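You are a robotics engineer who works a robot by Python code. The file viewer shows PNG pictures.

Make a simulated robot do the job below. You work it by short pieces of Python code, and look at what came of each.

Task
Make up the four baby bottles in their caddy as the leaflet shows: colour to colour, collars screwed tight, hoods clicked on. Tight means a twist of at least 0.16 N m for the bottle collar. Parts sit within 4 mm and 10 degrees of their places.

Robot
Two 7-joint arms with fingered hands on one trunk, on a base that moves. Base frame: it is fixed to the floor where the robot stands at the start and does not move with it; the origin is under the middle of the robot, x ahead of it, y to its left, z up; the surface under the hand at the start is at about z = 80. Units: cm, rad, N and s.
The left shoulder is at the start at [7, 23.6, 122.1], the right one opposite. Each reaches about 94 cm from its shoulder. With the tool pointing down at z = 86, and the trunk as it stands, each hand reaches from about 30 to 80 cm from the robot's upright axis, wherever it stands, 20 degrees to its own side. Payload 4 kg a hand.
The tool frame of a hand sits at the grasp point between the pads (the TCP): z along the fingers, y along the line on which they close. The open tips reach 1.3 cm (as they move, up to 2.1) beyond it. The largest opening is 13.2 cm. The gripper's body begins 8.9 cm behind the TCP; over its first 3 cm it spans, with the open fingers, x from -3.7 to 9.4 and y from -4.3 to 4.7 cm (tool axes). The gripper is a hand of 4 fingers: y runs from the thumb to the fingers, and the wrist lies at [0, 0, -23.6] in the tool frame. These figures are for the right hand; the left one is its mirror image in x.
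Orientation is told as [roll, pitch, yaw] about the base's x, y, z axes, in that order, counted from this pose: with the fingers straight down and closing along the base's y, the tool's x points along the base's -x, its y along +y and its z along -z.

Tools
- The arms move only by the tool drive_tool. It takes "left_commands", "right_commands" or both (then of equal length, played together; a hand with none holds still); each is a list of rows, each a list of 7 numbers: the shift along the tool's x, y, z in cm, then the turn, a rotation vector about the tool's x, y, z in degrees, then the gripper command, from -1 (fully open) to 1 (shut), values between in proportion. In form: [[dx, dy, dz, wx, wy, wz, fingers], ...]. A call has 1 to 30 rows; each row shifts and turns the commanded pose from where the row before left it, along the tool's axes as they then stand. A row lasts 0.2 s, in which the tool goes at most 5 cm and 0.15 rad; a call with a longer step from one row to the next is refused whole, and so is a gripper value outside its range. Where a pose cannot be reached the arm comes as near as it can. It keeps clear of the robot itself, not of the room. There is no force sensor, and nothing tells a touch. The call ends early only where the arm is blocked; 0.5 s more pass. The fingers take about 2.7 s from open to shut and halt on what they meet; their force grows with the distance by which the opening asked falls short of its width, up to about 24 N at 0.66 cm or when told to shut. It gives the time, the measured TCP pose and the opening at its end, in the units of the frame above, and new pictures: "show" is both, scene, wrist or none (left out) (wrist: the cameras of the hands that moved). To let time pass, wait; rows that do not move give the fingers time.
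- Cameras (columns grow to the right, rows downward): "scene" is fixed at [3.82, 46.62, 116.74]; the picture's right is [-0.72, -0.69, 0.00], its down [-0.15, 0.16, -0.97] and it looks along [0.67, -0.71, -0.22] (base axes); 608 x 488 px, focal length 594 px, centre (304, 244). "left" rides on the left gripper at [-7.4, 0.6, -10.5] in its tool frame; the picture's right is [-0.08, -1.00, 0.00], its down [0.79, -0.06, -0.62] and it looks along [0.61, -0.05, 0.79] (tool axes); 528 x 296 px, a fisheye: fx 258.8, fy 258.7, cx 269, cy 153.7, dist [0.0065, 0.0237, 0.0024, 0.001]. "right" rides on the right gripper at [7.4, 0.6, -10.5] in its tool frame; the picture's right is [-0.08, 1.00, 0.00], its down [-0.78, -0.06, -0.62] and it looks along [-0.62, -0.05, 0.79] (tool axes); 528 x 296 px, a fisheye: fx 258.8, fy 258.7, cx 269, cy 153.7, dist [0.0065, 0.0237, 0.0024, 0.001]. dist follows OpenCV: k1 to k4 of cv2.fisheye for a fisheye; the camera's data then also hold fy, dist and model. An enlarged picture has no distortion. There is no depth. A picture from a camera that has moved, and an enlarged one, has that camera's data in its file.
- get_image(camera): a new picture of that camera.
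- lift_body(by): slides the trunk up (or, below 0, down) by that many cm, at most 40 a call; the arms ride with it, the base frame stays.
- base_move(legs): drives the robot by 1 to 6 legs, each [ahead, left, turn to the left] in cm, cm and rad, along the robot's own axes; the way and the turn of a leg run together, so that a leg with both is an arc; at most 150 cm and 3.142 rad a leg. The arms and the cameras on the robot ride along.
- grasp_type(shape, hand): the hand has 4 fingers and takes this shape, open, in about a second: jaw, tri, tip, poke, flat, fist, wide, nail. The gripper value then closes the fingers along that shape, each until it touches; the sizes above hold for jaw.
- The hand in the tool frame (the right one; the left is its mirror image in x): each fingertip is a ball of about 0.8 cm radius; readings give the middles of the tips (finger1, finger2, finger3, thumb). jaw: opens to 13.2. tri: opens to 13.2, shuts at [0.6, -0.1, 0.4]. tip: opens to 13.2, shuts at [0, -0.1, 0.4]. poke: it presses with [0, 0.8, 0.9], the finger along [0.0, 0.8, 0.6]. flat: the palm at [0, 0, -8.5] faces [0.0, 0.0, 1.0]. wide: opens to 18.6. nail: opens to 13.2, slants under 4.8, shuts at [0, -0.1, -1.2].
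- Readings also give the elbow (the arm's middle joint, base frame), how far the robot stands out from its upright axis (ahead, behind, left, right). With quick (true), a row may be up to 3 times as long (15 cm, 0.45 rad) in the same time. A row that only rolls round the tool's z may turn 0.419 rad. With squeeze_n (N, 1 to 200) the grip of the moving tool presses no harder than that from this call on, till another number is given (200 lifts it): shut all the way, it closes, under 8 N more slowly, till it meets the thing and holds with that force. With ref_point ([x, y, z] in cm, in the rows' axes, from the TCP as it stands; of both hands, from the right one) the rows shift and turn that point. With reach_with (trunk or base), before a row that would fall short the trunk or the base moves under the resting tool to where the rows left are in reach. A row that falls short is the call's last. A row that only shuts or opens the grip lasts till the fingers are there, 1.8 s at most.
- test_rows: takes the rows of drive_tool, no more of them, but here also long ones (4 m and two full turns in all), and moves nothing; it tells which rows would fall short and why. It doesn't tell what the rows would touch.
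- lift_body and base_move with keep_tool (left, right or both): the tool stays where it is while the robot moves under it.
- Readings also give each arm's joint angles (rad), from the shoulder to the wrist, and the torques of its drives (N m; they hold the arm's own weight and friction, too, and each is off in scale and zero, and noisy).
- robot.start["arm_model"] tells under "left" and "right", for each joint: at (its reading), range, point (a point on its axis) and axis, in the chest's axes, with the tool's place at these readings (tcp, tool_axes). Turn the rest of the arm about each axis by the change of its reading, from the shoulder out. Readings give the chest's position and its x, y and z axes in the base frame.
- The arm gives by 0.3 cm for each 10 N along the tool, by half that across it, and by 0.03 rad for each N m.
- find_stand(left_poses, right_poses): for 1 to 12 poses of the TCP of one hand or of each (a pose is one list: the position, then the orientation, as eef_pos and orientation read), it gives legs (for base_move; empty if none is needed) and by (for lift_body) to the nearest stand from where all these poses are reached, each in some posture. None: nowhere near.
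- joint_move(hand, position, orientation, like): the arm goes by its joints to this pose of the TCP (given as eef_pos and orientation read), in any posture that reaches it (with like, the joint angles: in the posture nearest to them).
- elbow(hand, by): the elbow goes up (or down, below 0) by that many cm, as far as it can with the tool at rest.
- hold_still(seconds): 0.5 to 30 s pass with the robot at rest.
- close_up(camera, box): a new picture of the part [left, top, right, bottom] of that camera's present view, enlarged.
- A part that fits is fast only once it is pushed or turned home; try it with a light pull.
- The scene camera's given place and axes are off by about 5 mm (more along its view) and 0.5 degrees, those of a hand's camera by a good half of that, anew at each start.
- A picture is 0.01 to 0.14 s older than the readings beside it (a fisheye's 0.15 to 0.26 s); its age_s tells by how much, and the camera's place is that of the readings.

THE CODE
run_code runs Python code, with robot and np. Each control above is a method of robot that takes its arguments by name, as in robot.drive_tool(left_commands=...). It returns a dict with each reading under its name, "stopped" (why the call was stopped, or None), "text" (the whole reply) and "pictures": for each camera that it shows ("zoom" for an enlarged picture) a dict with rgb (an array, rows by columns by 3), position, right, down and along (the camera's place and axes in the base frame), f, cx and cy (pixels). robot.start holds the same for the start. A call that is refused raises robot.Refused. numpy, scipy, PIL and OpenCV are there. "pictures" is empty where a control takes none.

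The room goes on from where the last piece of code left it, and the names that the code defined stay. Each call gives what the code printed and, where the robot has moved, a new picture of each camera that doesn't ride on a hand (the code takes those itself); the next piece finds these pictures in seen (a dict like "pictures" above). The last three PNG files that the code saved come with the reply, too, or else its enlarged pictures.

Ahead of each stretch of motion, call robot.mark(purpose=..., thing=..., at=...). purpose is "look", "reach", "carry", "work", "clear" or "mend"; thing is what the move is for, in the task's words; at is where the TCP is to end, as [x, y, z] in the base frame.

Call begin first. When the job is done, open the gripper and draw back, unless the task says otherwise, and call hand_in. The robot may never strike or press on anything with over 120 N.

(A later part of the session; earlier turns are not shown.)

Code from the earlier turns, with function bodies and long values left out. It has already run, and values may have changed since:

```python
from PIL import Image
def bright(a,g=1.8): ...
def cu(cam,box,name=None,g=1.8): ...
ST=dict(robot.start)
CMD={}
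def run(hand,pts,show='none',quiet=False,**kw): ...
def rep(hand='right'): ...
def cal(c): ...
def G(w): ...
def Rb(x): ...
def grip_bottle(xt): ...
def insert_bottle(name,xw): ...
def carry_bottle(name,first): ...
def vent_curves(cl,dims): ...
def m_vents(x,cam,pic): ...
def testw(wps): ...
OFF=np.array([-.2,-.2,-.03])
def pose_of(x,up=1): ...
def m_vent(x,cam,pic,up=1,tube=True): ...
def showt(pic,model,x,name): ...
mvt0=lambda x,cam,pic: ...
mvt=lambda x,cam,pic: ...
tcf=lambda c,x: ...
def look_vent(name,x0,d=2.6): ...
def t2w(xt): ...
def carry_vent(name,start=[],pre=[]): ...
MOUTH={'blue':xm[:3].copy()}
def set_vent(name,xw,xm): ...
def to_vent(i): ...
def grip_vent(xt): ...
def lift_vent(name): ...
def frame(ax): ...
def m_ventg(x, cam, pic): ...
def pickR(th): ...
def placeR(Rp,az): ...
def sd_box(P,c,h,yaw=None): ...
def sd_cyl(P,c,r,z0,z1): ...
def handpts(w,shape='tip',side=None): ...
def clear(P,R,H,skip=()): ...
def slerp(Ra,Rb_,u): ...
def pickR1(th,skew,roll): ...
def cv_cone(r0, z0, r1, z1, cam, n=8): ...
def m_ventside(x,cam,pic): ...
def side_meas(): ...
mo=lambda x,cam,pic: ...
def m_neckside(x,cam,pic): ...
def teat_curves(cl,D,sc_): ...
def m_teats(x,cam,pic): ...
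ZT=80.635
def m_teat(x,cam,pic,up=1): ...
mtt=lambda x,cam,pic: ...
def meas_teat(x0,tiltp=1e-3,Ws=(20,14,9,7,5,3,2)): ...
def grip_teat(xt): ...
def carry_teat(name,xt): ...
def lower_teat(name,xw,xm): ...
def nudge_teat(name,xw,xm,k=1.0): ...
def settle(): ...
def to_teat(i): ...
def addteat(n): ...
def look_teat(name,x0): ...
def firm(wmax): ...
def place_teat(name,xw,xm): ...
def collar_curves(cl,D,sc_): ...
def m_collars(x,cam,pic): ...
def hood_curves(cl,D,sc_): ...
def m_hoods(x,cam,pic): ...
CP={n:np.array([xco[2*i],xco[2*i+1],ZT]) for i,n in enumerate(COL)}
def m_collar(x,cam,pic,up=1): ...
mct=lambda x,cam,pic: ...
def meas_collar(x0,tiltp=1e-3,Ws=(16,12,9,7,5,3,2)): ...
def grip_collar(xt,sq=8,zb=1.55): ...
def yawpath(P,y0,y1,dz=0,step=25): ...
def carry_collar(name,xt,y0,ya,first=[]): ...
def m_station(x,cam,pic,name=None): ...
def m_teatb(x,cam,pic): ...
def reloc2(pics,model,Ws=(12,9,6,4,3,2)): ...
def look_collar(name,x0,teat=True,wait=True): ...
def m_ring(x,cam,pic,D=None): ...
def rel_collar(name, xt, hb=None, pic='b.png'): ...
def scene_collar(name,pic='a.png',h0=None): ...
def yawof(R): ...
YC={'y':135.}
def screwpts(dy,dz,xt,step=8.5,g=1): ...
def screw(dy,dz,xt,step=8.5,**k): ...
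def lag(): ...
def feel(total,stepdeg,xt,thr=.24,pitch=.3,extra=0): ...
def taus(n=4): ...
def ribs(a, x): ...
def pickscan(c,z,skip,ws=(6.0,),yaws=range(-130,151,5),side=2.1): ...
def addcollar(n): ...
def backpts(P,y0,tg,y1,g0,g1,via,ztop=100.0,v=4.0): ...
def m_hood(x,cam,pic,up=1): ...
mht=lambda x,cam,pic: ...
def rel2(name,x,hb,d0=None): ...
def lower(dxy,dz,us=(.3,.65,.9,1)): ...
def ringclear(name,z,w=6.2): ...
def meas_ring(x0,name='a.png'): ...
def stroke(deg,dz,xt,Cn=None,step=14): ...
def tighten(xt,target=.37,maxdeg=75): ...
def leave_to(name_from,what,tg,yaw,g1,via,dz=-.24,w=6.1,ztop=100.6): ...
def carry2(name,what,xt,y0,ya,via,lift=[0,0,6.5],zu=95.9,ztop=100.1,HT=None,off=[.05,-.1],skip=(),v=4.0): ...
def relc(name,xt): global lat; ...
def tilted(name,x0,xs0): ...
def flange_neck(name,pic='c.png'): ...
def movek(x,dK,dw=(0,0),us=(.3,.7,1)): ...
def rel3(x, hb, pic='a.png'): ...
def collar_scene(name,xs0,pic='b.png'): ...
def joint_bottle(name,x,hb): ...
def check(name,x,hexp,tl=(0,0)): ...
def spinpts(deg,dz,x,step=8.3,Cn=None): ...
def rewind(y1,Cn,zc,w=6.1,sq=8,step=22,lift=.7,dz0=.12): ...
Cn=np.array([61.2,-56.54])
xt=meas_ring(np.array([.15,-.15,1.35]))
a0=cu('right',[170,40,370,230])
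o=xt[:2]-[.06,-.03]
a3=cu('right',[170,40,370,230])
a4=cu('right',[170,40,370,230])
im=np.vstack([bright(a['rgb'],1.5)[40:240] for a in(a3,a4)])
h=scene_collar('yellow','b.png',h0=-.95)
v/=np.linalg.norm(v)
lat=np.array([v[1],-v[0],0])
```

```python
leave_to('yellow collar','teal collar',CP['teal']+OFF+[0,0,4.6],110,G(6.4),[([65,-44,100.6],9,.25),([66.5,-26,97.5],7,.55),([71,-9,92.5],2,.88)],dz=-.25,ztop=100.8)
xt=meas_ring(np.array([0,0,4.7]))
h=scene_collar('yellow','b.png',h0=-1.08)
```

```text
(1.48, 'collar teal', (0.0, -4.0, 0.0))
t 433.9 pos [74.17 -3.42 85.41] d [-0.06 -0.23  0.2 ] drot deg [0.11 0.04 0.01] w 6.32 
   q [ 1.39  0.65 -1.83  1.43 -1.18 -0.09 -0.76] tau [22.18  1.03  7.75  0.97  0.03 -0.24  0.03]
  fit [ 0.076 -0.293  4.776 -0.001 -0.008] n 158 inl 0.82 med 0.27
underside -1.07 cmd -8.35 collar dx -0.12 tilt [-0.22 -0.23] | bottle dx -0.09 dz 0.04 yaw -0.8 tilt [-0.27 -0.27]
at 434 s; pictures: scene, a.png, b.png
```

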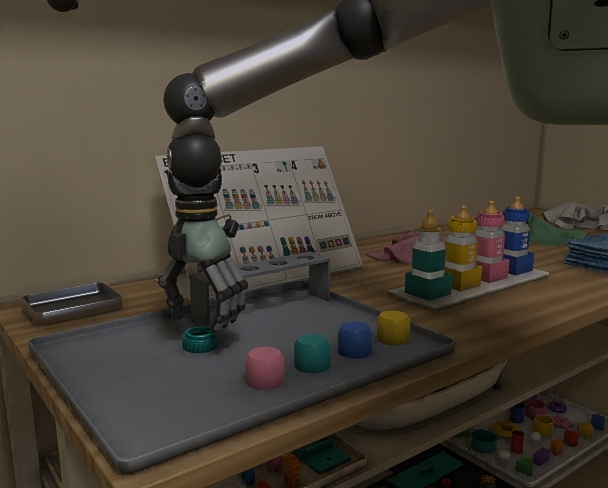

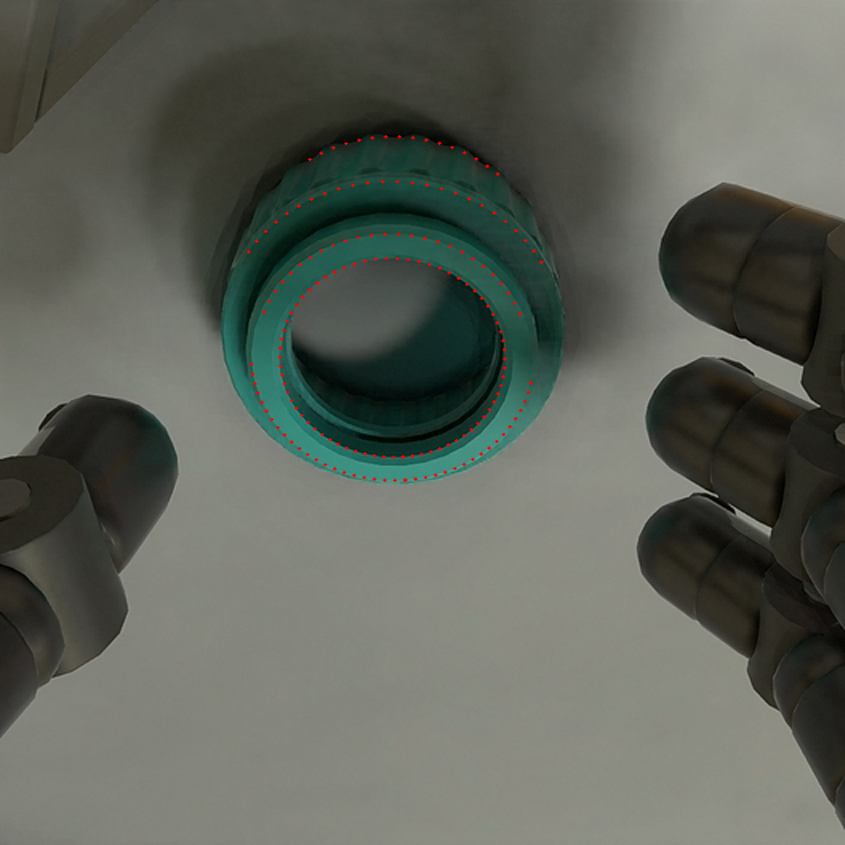

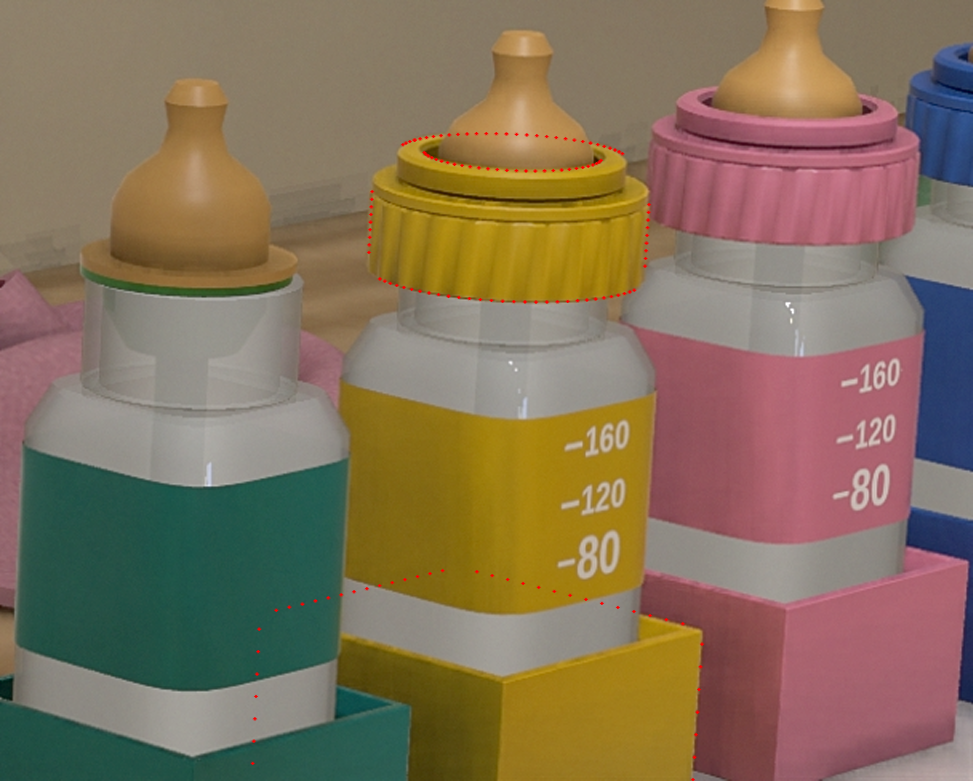

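```python
P,R=CMD['right']; xt[2]=P[2]-82.0+1.5
xt=grip_collar(xt-[.1,-.06,0,0,0],sq=8,zb=1.5); xt=meas_ring(np.array([.1,-.12,1.55]))
assert 4.0<ST['right_width']<4.8 and abs(xt[2]-1.55)<.25
carry2('teal','collar',xt,160,110,[([67,-24,96],7,.45),([65.5,-39,100.3],9,.85)],lift=[-1.5,-.5,7.5],zu=96.2,off=[.12,-.08])
x,hb,d1,d2=check('teal',xt,2.8); z=cu('right',[225,45,315,105],'c.png',g=1.3)
```

```text
t 437.3 pos [74.24 -3.2  82.14] d [-0.17 -0.1   0.14] drot deg [0.11 0.04 0.01] w 4.34 
   q [ 1.33  0.62 -1.84  1.35 -1.12 -0.1  -0.8 ] tau [21.87  0.74  6.78  0.53  0.12 -0.33  0.07]
[[2.3, 2.29, 0.47], [0.01, 3.21, 0.59], [-2.38, 2.11, 0.47], [-0.05, -3.6, 0.4]]
  fit [ 0.126 -0.228  1.627  0.002 -0.006] n 141 inl 0.72 med 0.62
  fit [ 0.164 -0.211  1.575 -0.002 -0.009] n 167 inl 0.91 med 0.27
17 (1.06, 'top teal', (0.0, 2.0, 1.0))
t 442.8 pos [ 62.42 -47.9   97.81] d [-0.17 -0.14  0.03] drot deg [0.06 0.16 0.26] w 4.23 
   q [ 0.99  1.86 -1.31  1.83 -1.24  0.07 -2.41] tau [ 4.28  9.77  7.81 -0.12  0.16 -0.41  0.1 ]
[[2.28, 2.17, 0.59], [-0.02, 3.2, 0.5], [-2.38, 2.11, 0.47], [0.09, -3.5, 0.31]]
collar [-0.19  0.    2.82] along az29 -0.16 tilt [-0.14 -0.4 ]
in tool [ 0.19 -0.13  1.53  0.   -0.01] axis lean [ 0.73 -0.48]
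neck-collar [0.08 0.11] teat-collar [0.1 0.3] | along az29: neck 0.13 teat 0.24 yaw -0.4
at 443 s; pictures: scene, b.png, a.png, c.png
```

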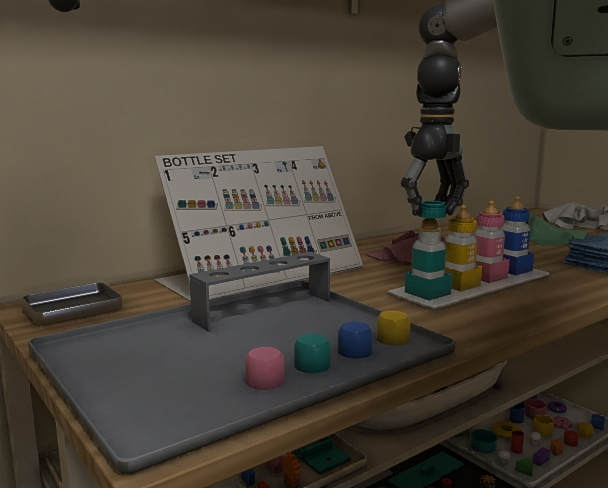

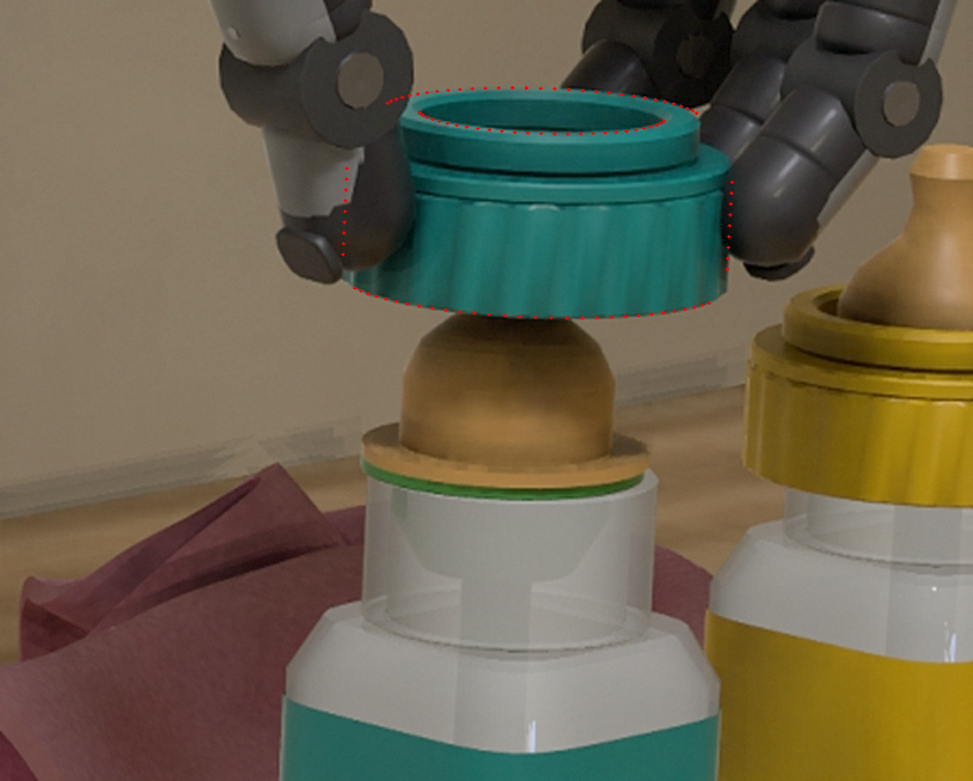

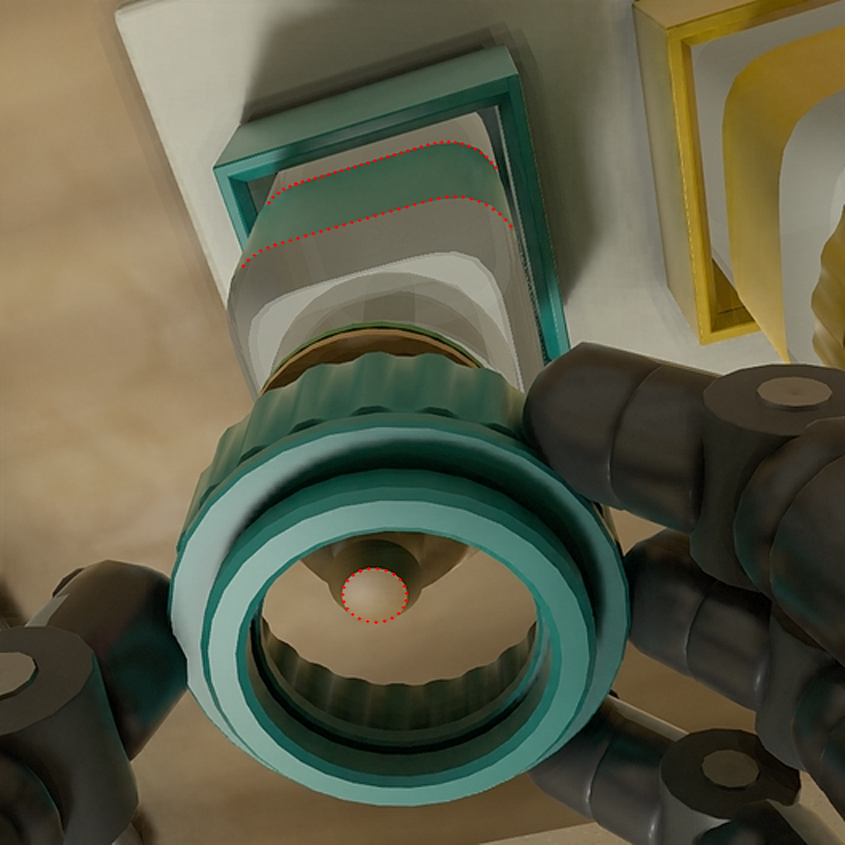

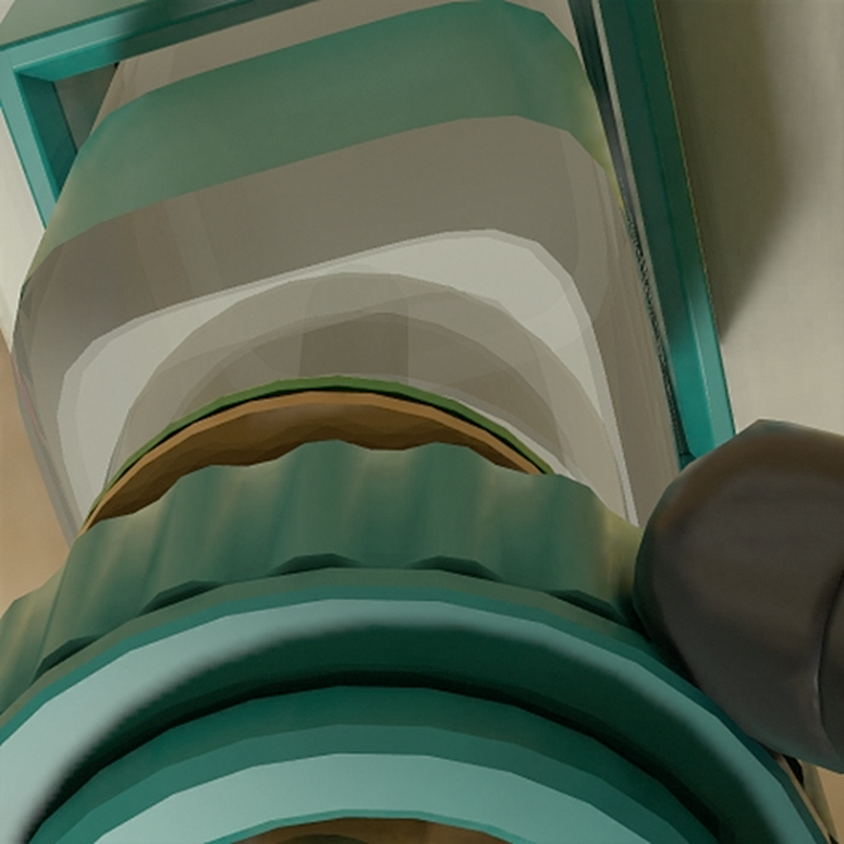

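```python
movek(x,[.08,.21,-1.35],us=(.25,.6,.85,1))
x,hb,d1,d2=check('teal',x,1.47)
```

```text
t 444.9 pos [ 62.38 -47.72  96.57] d [-0.29 -0.17  0.14] drot deg [-0.05  0.2   0.26] w 4.23 
   q [ 0.98  1.84 -1.34  1.83 -1.2   0.06 -2.4 ] tau [ 4.66 10.86  7.74 -0.42  0.2  -0.31  0.08]
collar [0.01 0.   1.49] along az29 0.01 tilt [-0.29 -0.43]
in tool [ 0.18 -0.13  1.53  0.   -0.01] axis lean [ 0.78 -0.44]
neck-collar [-0.   -0.06] teat-collar [0.02 0.12] | along az29: neck -0.04 teat 0.08 yaw -0.4
at 445 s; pictures: scene, b.png, a.png
```

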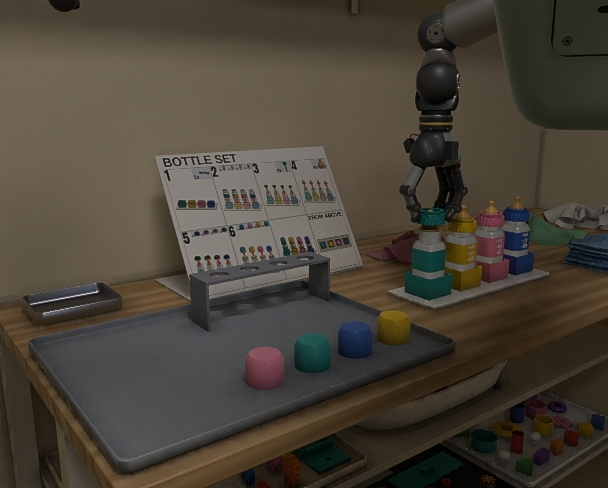

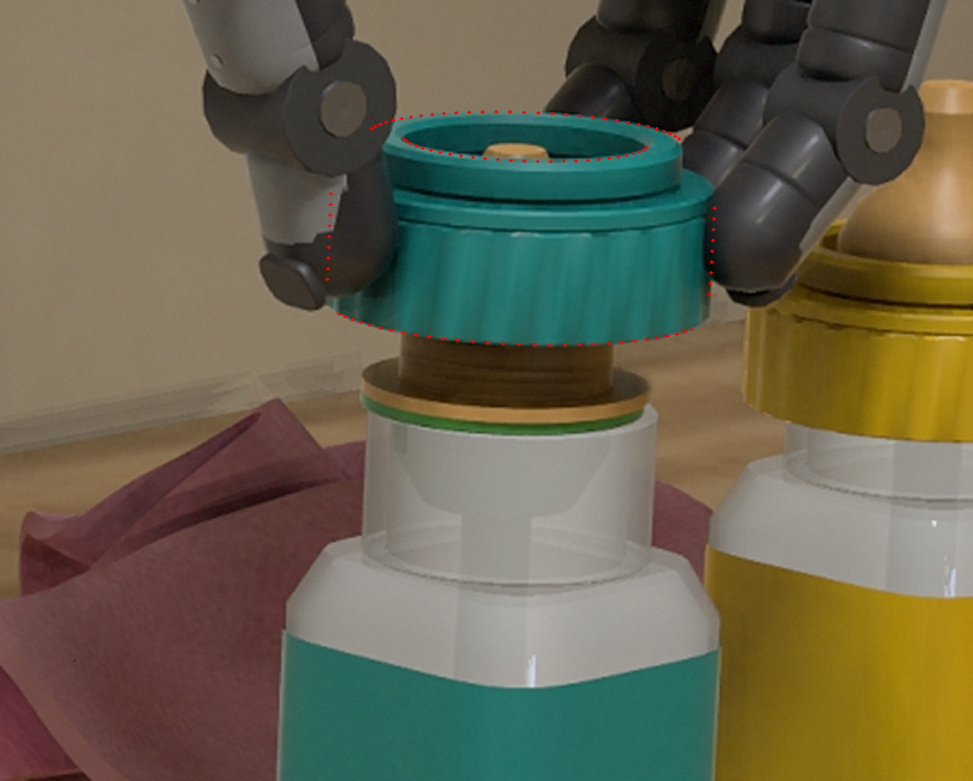

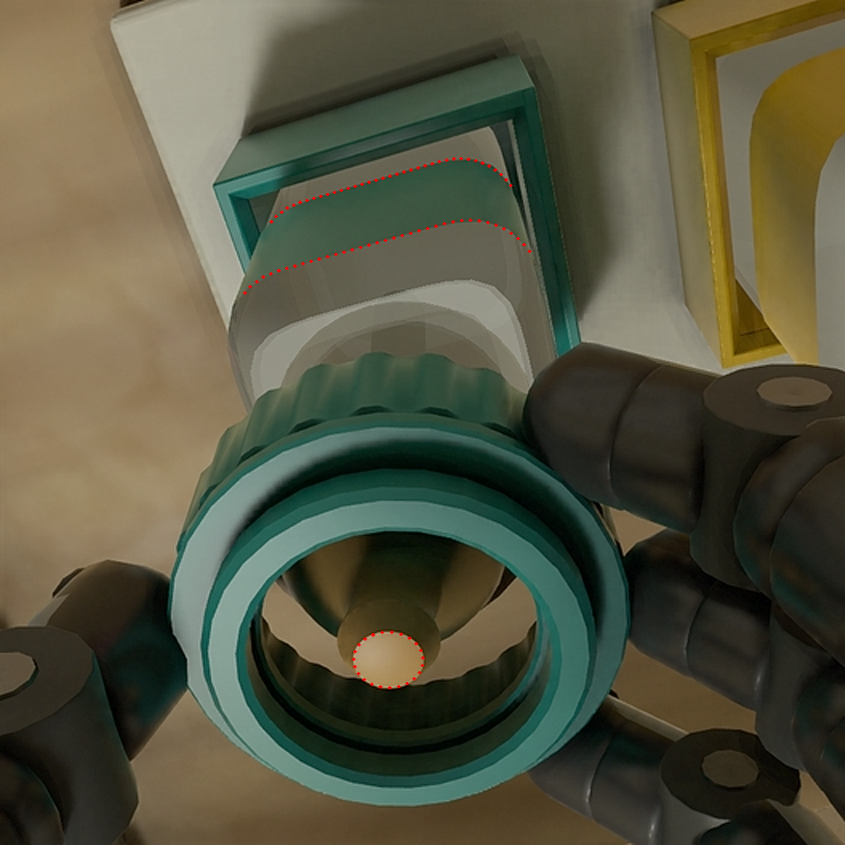

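```python
movek(x,[.04,.06,-.9],us=(.3,.65,.9,1))
x,hb,d1,d2=check('teal',x,.59)
```

```text
t 446.4 pos [ 62.65 -47.75  95.67] d [-0.06 -0.26  0.14] drot deg [0.06 0.16 0.26] w 4.23 
   q [ 0.96  1.83 -1.35  1.81 -1.18  0.06 -2.4 ] tau [ 5.21 11.26  7.6  -0.54  0.1  -0.37  0.12]
collar [0.13 0.   0.52] along az29 0.11 tilt [-0.3  -0.43]
in tool [ 0.19 -0.13  1.53  0.   -0.01] axis lean [ 0.72 -0.54]
neck-collar [-0.09 -0.13] teat-collar [-0.07  0.06] | along az29: neck -0.15 teat -0.03 yaw -0.3
at 446 s; pictures: scene, b.png, a.png
```

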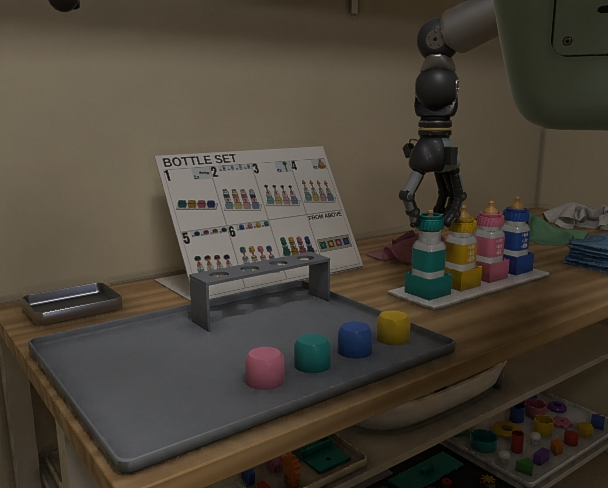

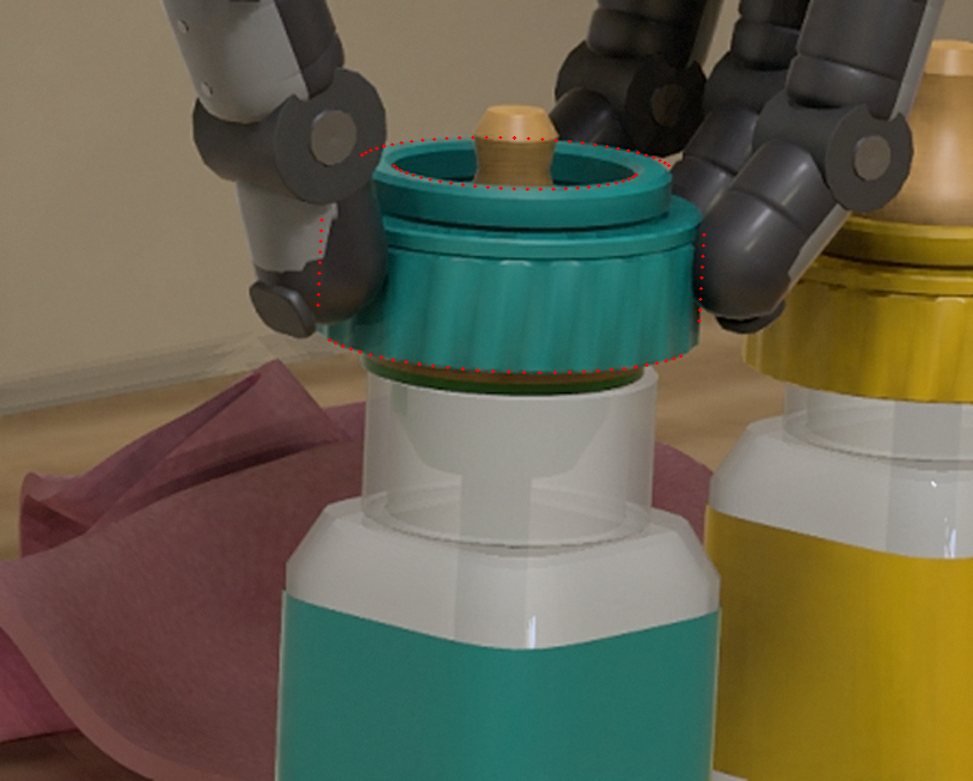

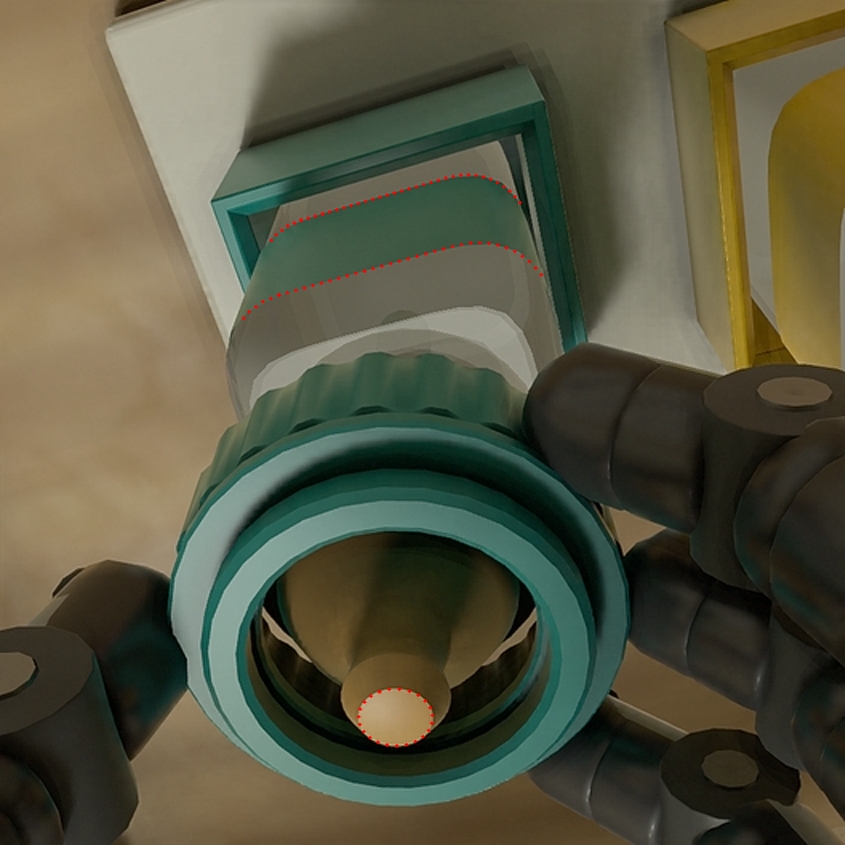

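```python
P,R=CMD['right']
run('right',[(P+d,R,1) for d in np.array([[0,0,-.15],[-.01,-.01,-.3],[-.035,-.05,-.41]])],quiet=True); settle(); rep()
x,hb,d1,d2=check('teal',x,.11)
```

```text
t 447.6 pos [ 62.6  -47.7   95.29] d [-0.08 -0.16  0.17] drot deg [-0.05  0.2   0.26] w 4.28 
   q [ 0.96  1.83 -1.36  1.81 -1.16  0.05 -2.41] tau [ 5.13 10.98  7.65 -0.38  0.21 -0.35  0.1 ]
collar [0.13 0.   0.17] along az29 0.11 tilt [-0.31  0.37]
in tool [ 0.18 -0.14  1.52  0.   -0.03] axis lean [ 1.51 -0.54]
neck-collar [-0.13 -0.06] teat-collar [-0.1   0.09] | along az29: neck -0.14 teat -0.04 yaw -0.3
at 448 s; pictures: scene, b.png, a.png
```

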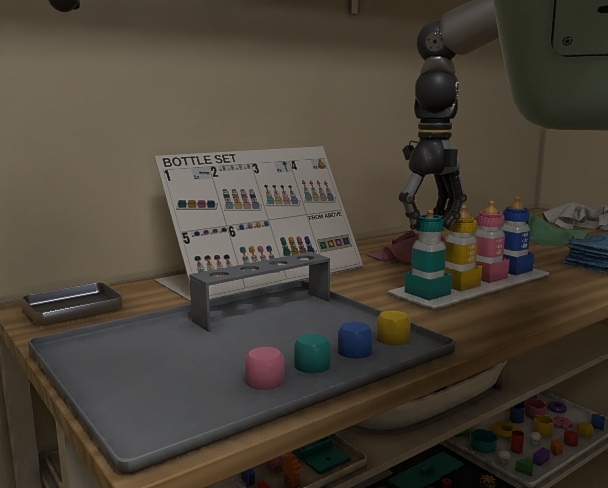

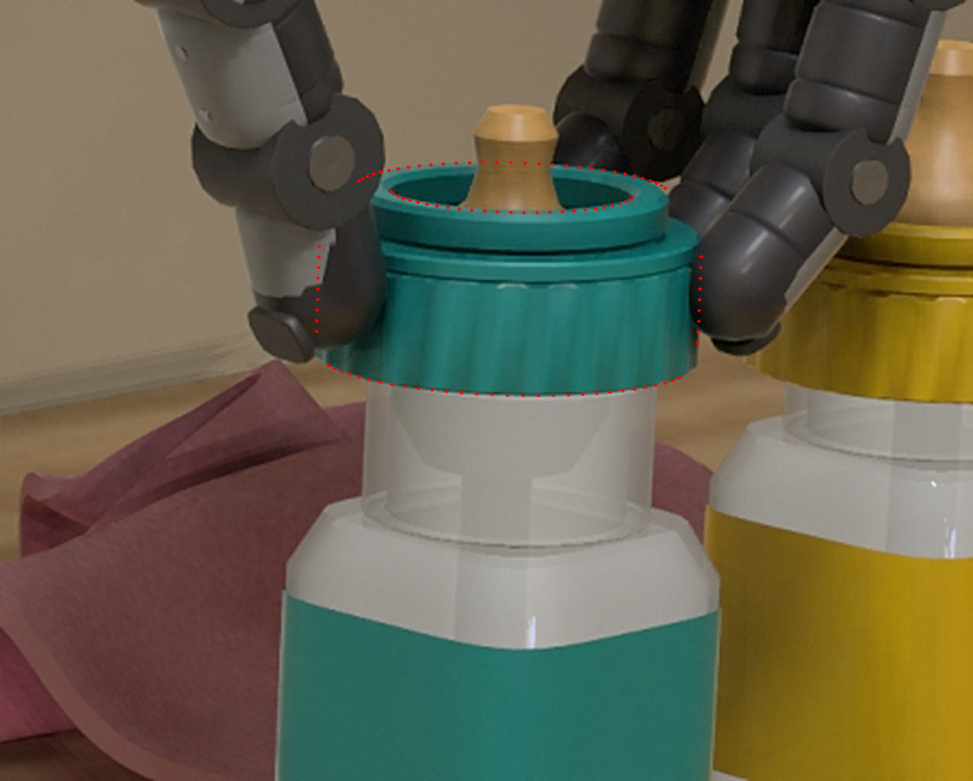

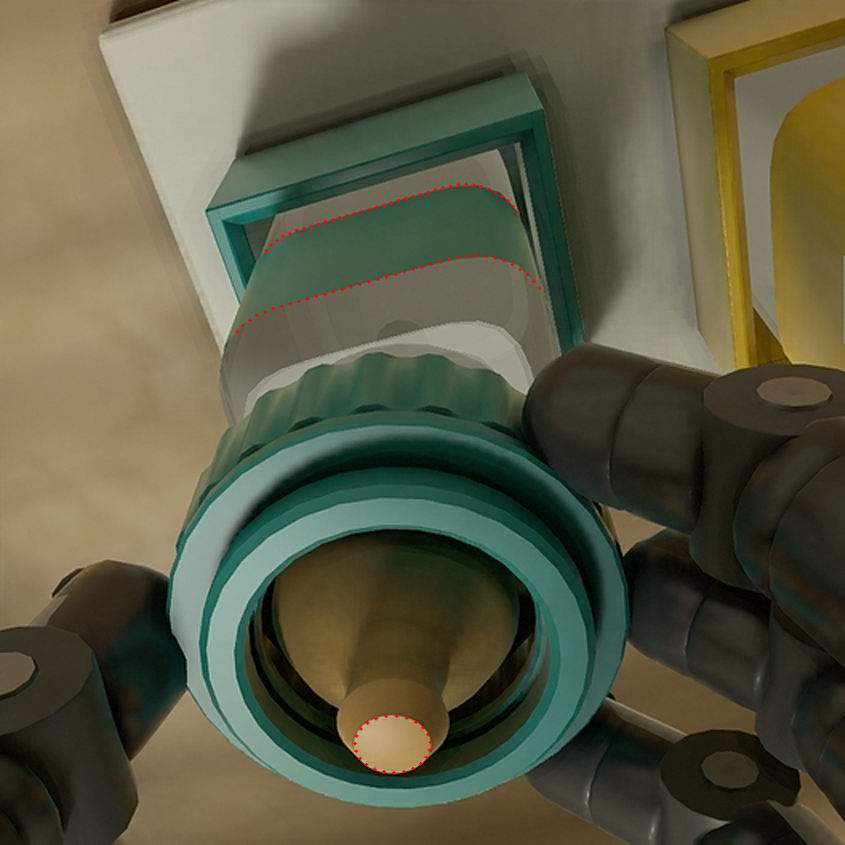

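```python
P,R=CMD['right']
run('right',[(P+d,R,1) for d in np.array([[0,0,.13],[-.04,-.01,.13],[-.08,-.025,.13]])],quiet=True); settle(); rep()
x,hb,d1,d2=check('teal',x,.27); xf,xn_=flange_neck('teal')
```

```text
t 449.2 pos [ 62.45 -47.76  95.41] d [-0.15 -0.2   0.16] drot deg [0.06 0.16 0.26] w 4.28 
   q [ 0.96  1.83 -1.36  1.81 -1.16  0.06 -2.4 ] tau [ 4.77 11.05  7.74 -0.34  0.15 -0.37  0.08]
collar [-0.05  0.    0.28] along az29 -0.04 tilt [-0.14  0.44]
in tool [ 0.18 -0.13  1.52  0.   -0.02] axis lean [ 1.45 -0.58]
neck-collar [ 0.01 -0.02] teat-collar [-0.06  0.11] | along az29: neck 0.00 teat 0.01 yaw -0.3
flange 0.123 r 2.03 neck 0.001 r 2.05 (along az29)
at 449 s; pictures: scene, b.png, a.png, c.png
```

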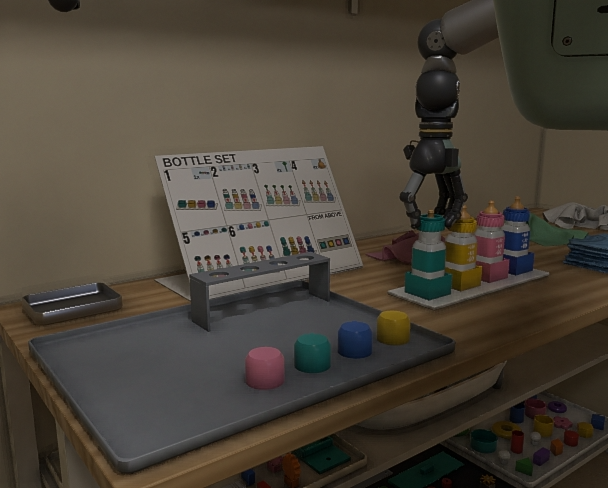

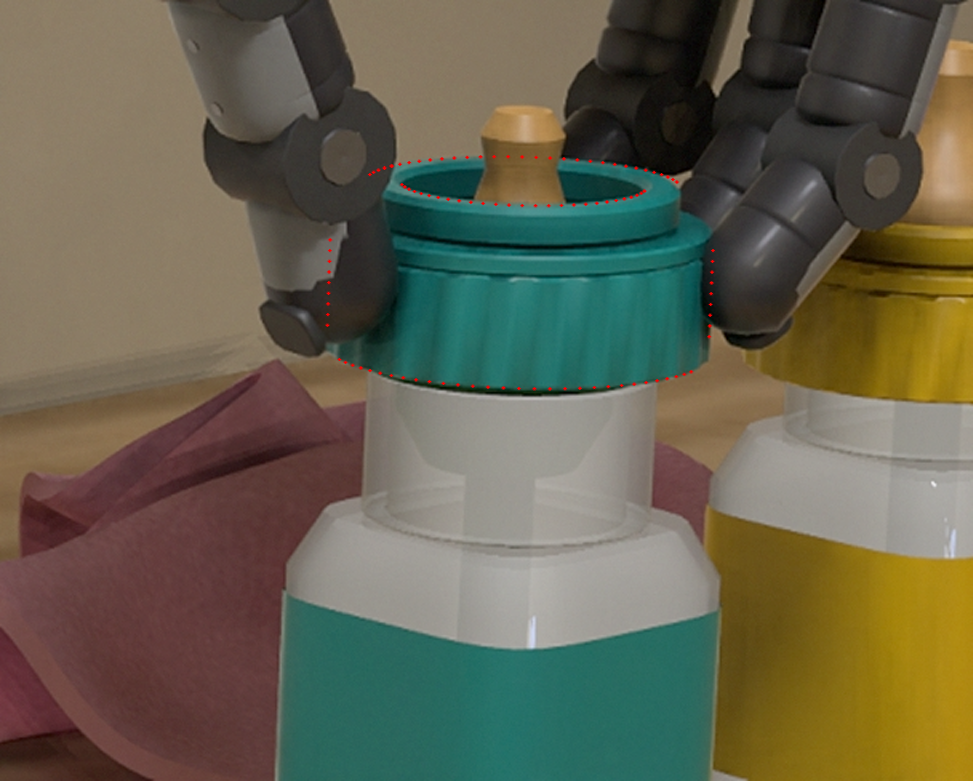

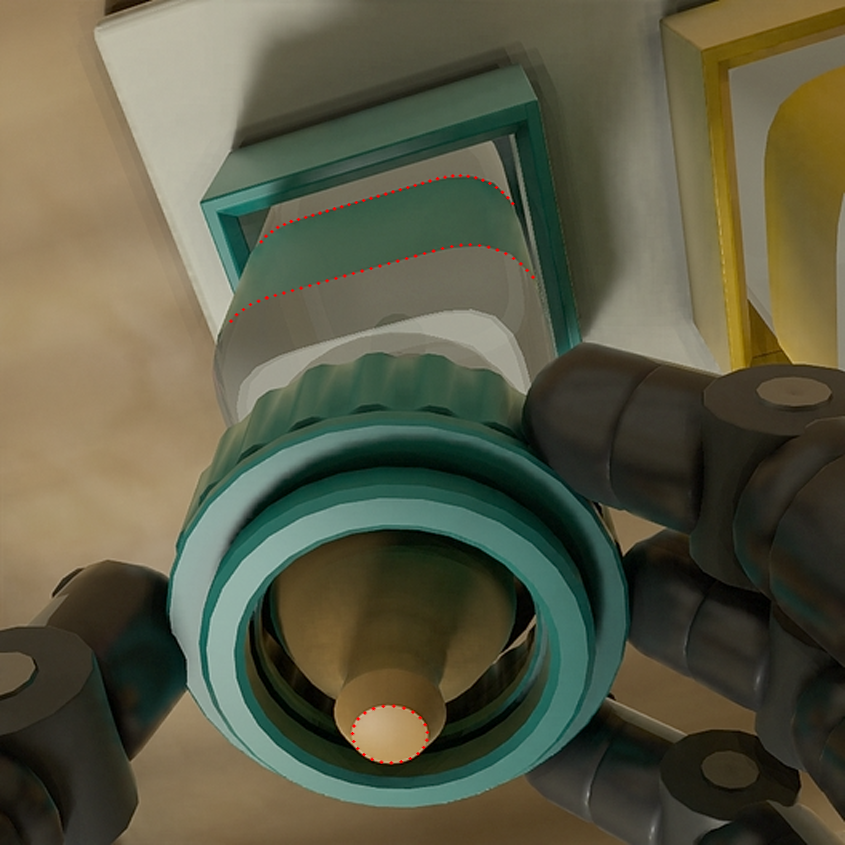

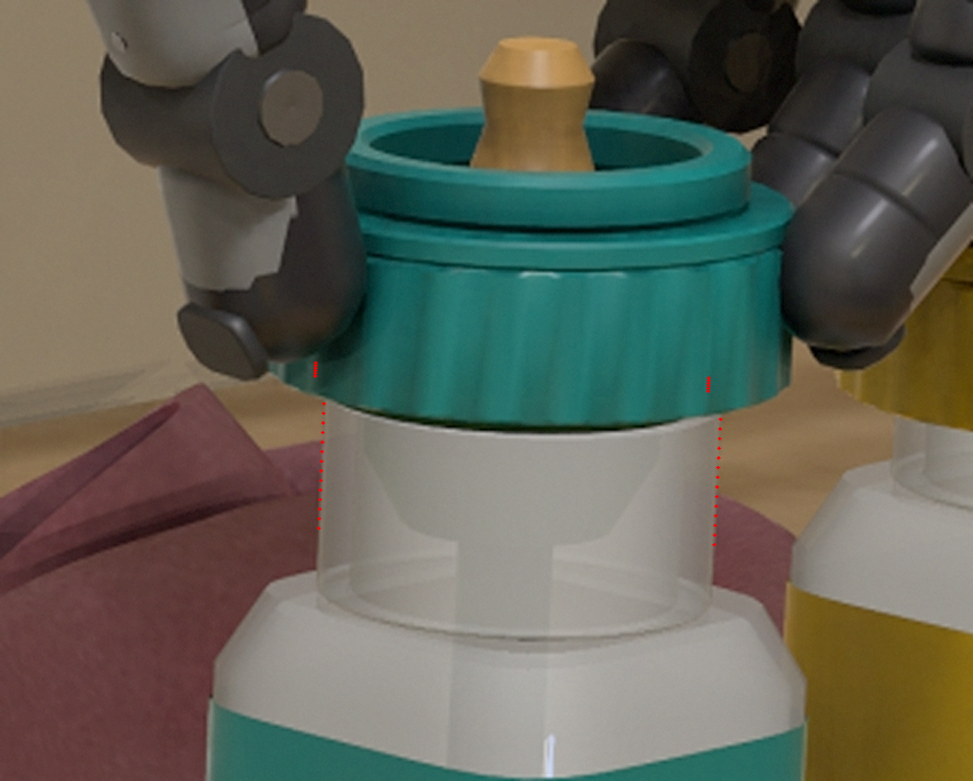

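```python
movek(x,[.02,.015,-.5],us=(.2,.5,.8,1))
x,hb,d1,d2=check('teal',x,-.2)
```

```text
t 450.7 pos [ 62.47 -47.72  95.11] d [-0.15 -0.17  0.36] drot deg [-0.29  0.04  0.2 ] w 4.31 
   q [ 0.95  1.83 -1.36  1.81 -1.16  0.05 -2.4 ] tau [ 3.8   9.76  6.41 -0.48  0.29 -0.42  0.11]
collar [0.05 0.   0.01] along az29 0.04 tilt [-1.81 -0.97]
in tool [ 0.2  -0.12  1.46 -0.02  0.  ] axis lean [0.28 1.24]
neck-collar [ 0.02 -0.09] teat-collar [-0.03  0.  ] | along az29: neck -0.03 teat -0.03 yaw -0.5
at 451 s; pictures: scene, b.png, a.png
```

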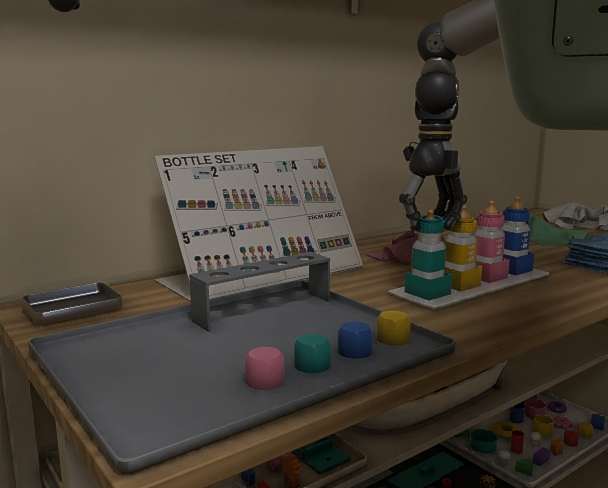

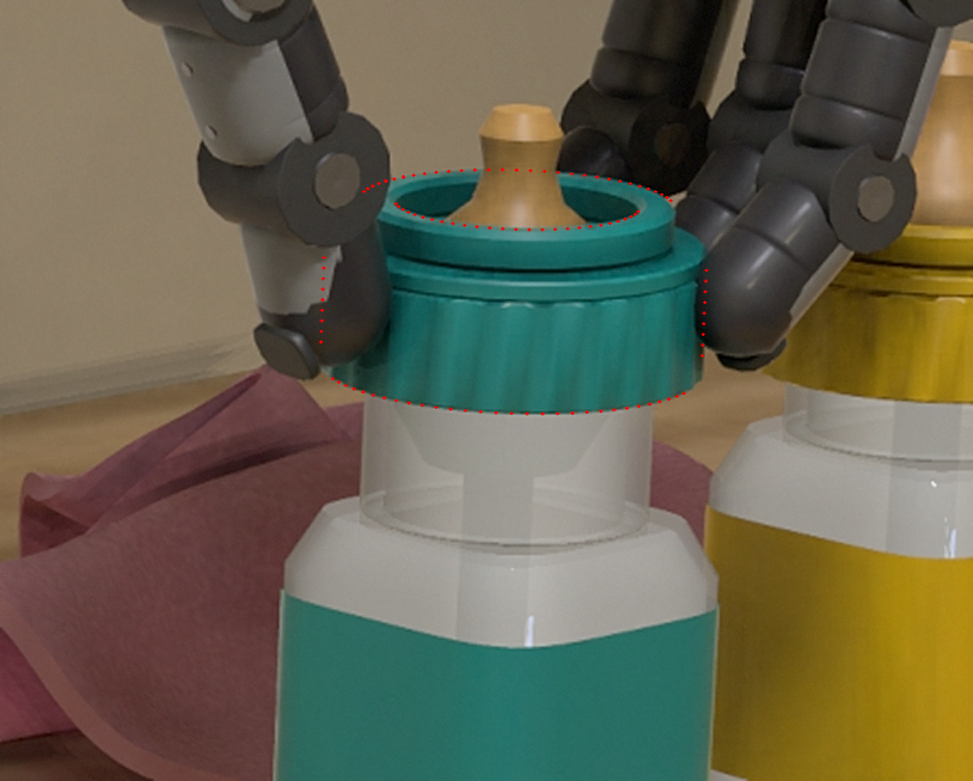

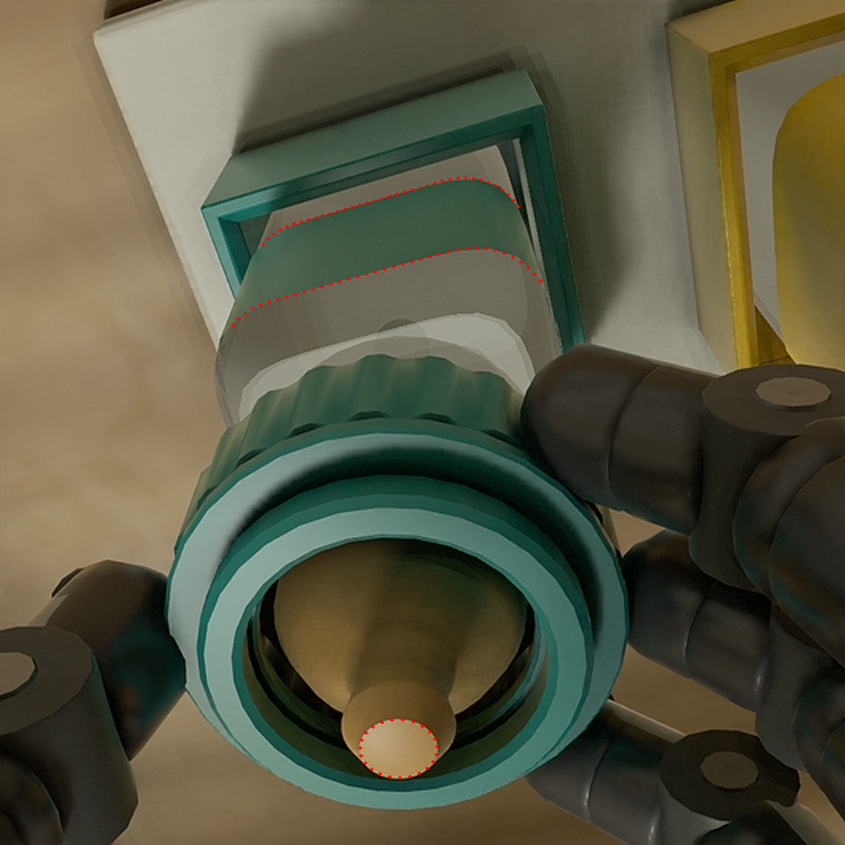

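```python
robot.mark(purpose='mend',thing='teal collar',at=[62.6,-47.7,95.2])
P,R=CMD['right']
run('right',[(P+d,R,1) for d in np.array([[0,0,.25],[0,0,.36],[.015,-.04,.36],[.03,-.08,.36]])],quiet=True); settle(); rep()
x,hb,d1,d2=check('teal',x,.14); xf,xn_=flange_neck('teal')
```

```text
t 452.1 pos [ 62.48 -47.69  95.18] d [-0.17 -0.06  0.07] drot deg [0.02 0.05 0.14] w 4.29 
   q [ 0.95  1.83 -1.36  1.81 -1.16  0.05 -2.4 ] tau [ 4.51 11.13  7.48 -0.42  0.16 -0.4   0.09]
collar [-0.03  0.    0.13] along az29 -0.02 tilt [-0.65  0.17]
in tool [ 0.19 -0.13  1.5  -0.01 -0.02] axis lean [ 1.19 -0.12]
neck-collar [ 0.03 -0.06] teat-collar [-0.07  0.06] | along az29: neck -0.01 teat -0.03 yaw -0.5
flange 0.016 r 2.14 neck 0.010 r 2.04 (along az29)
at 452 s; pictures: scene, b.png, a.png, c.png
```

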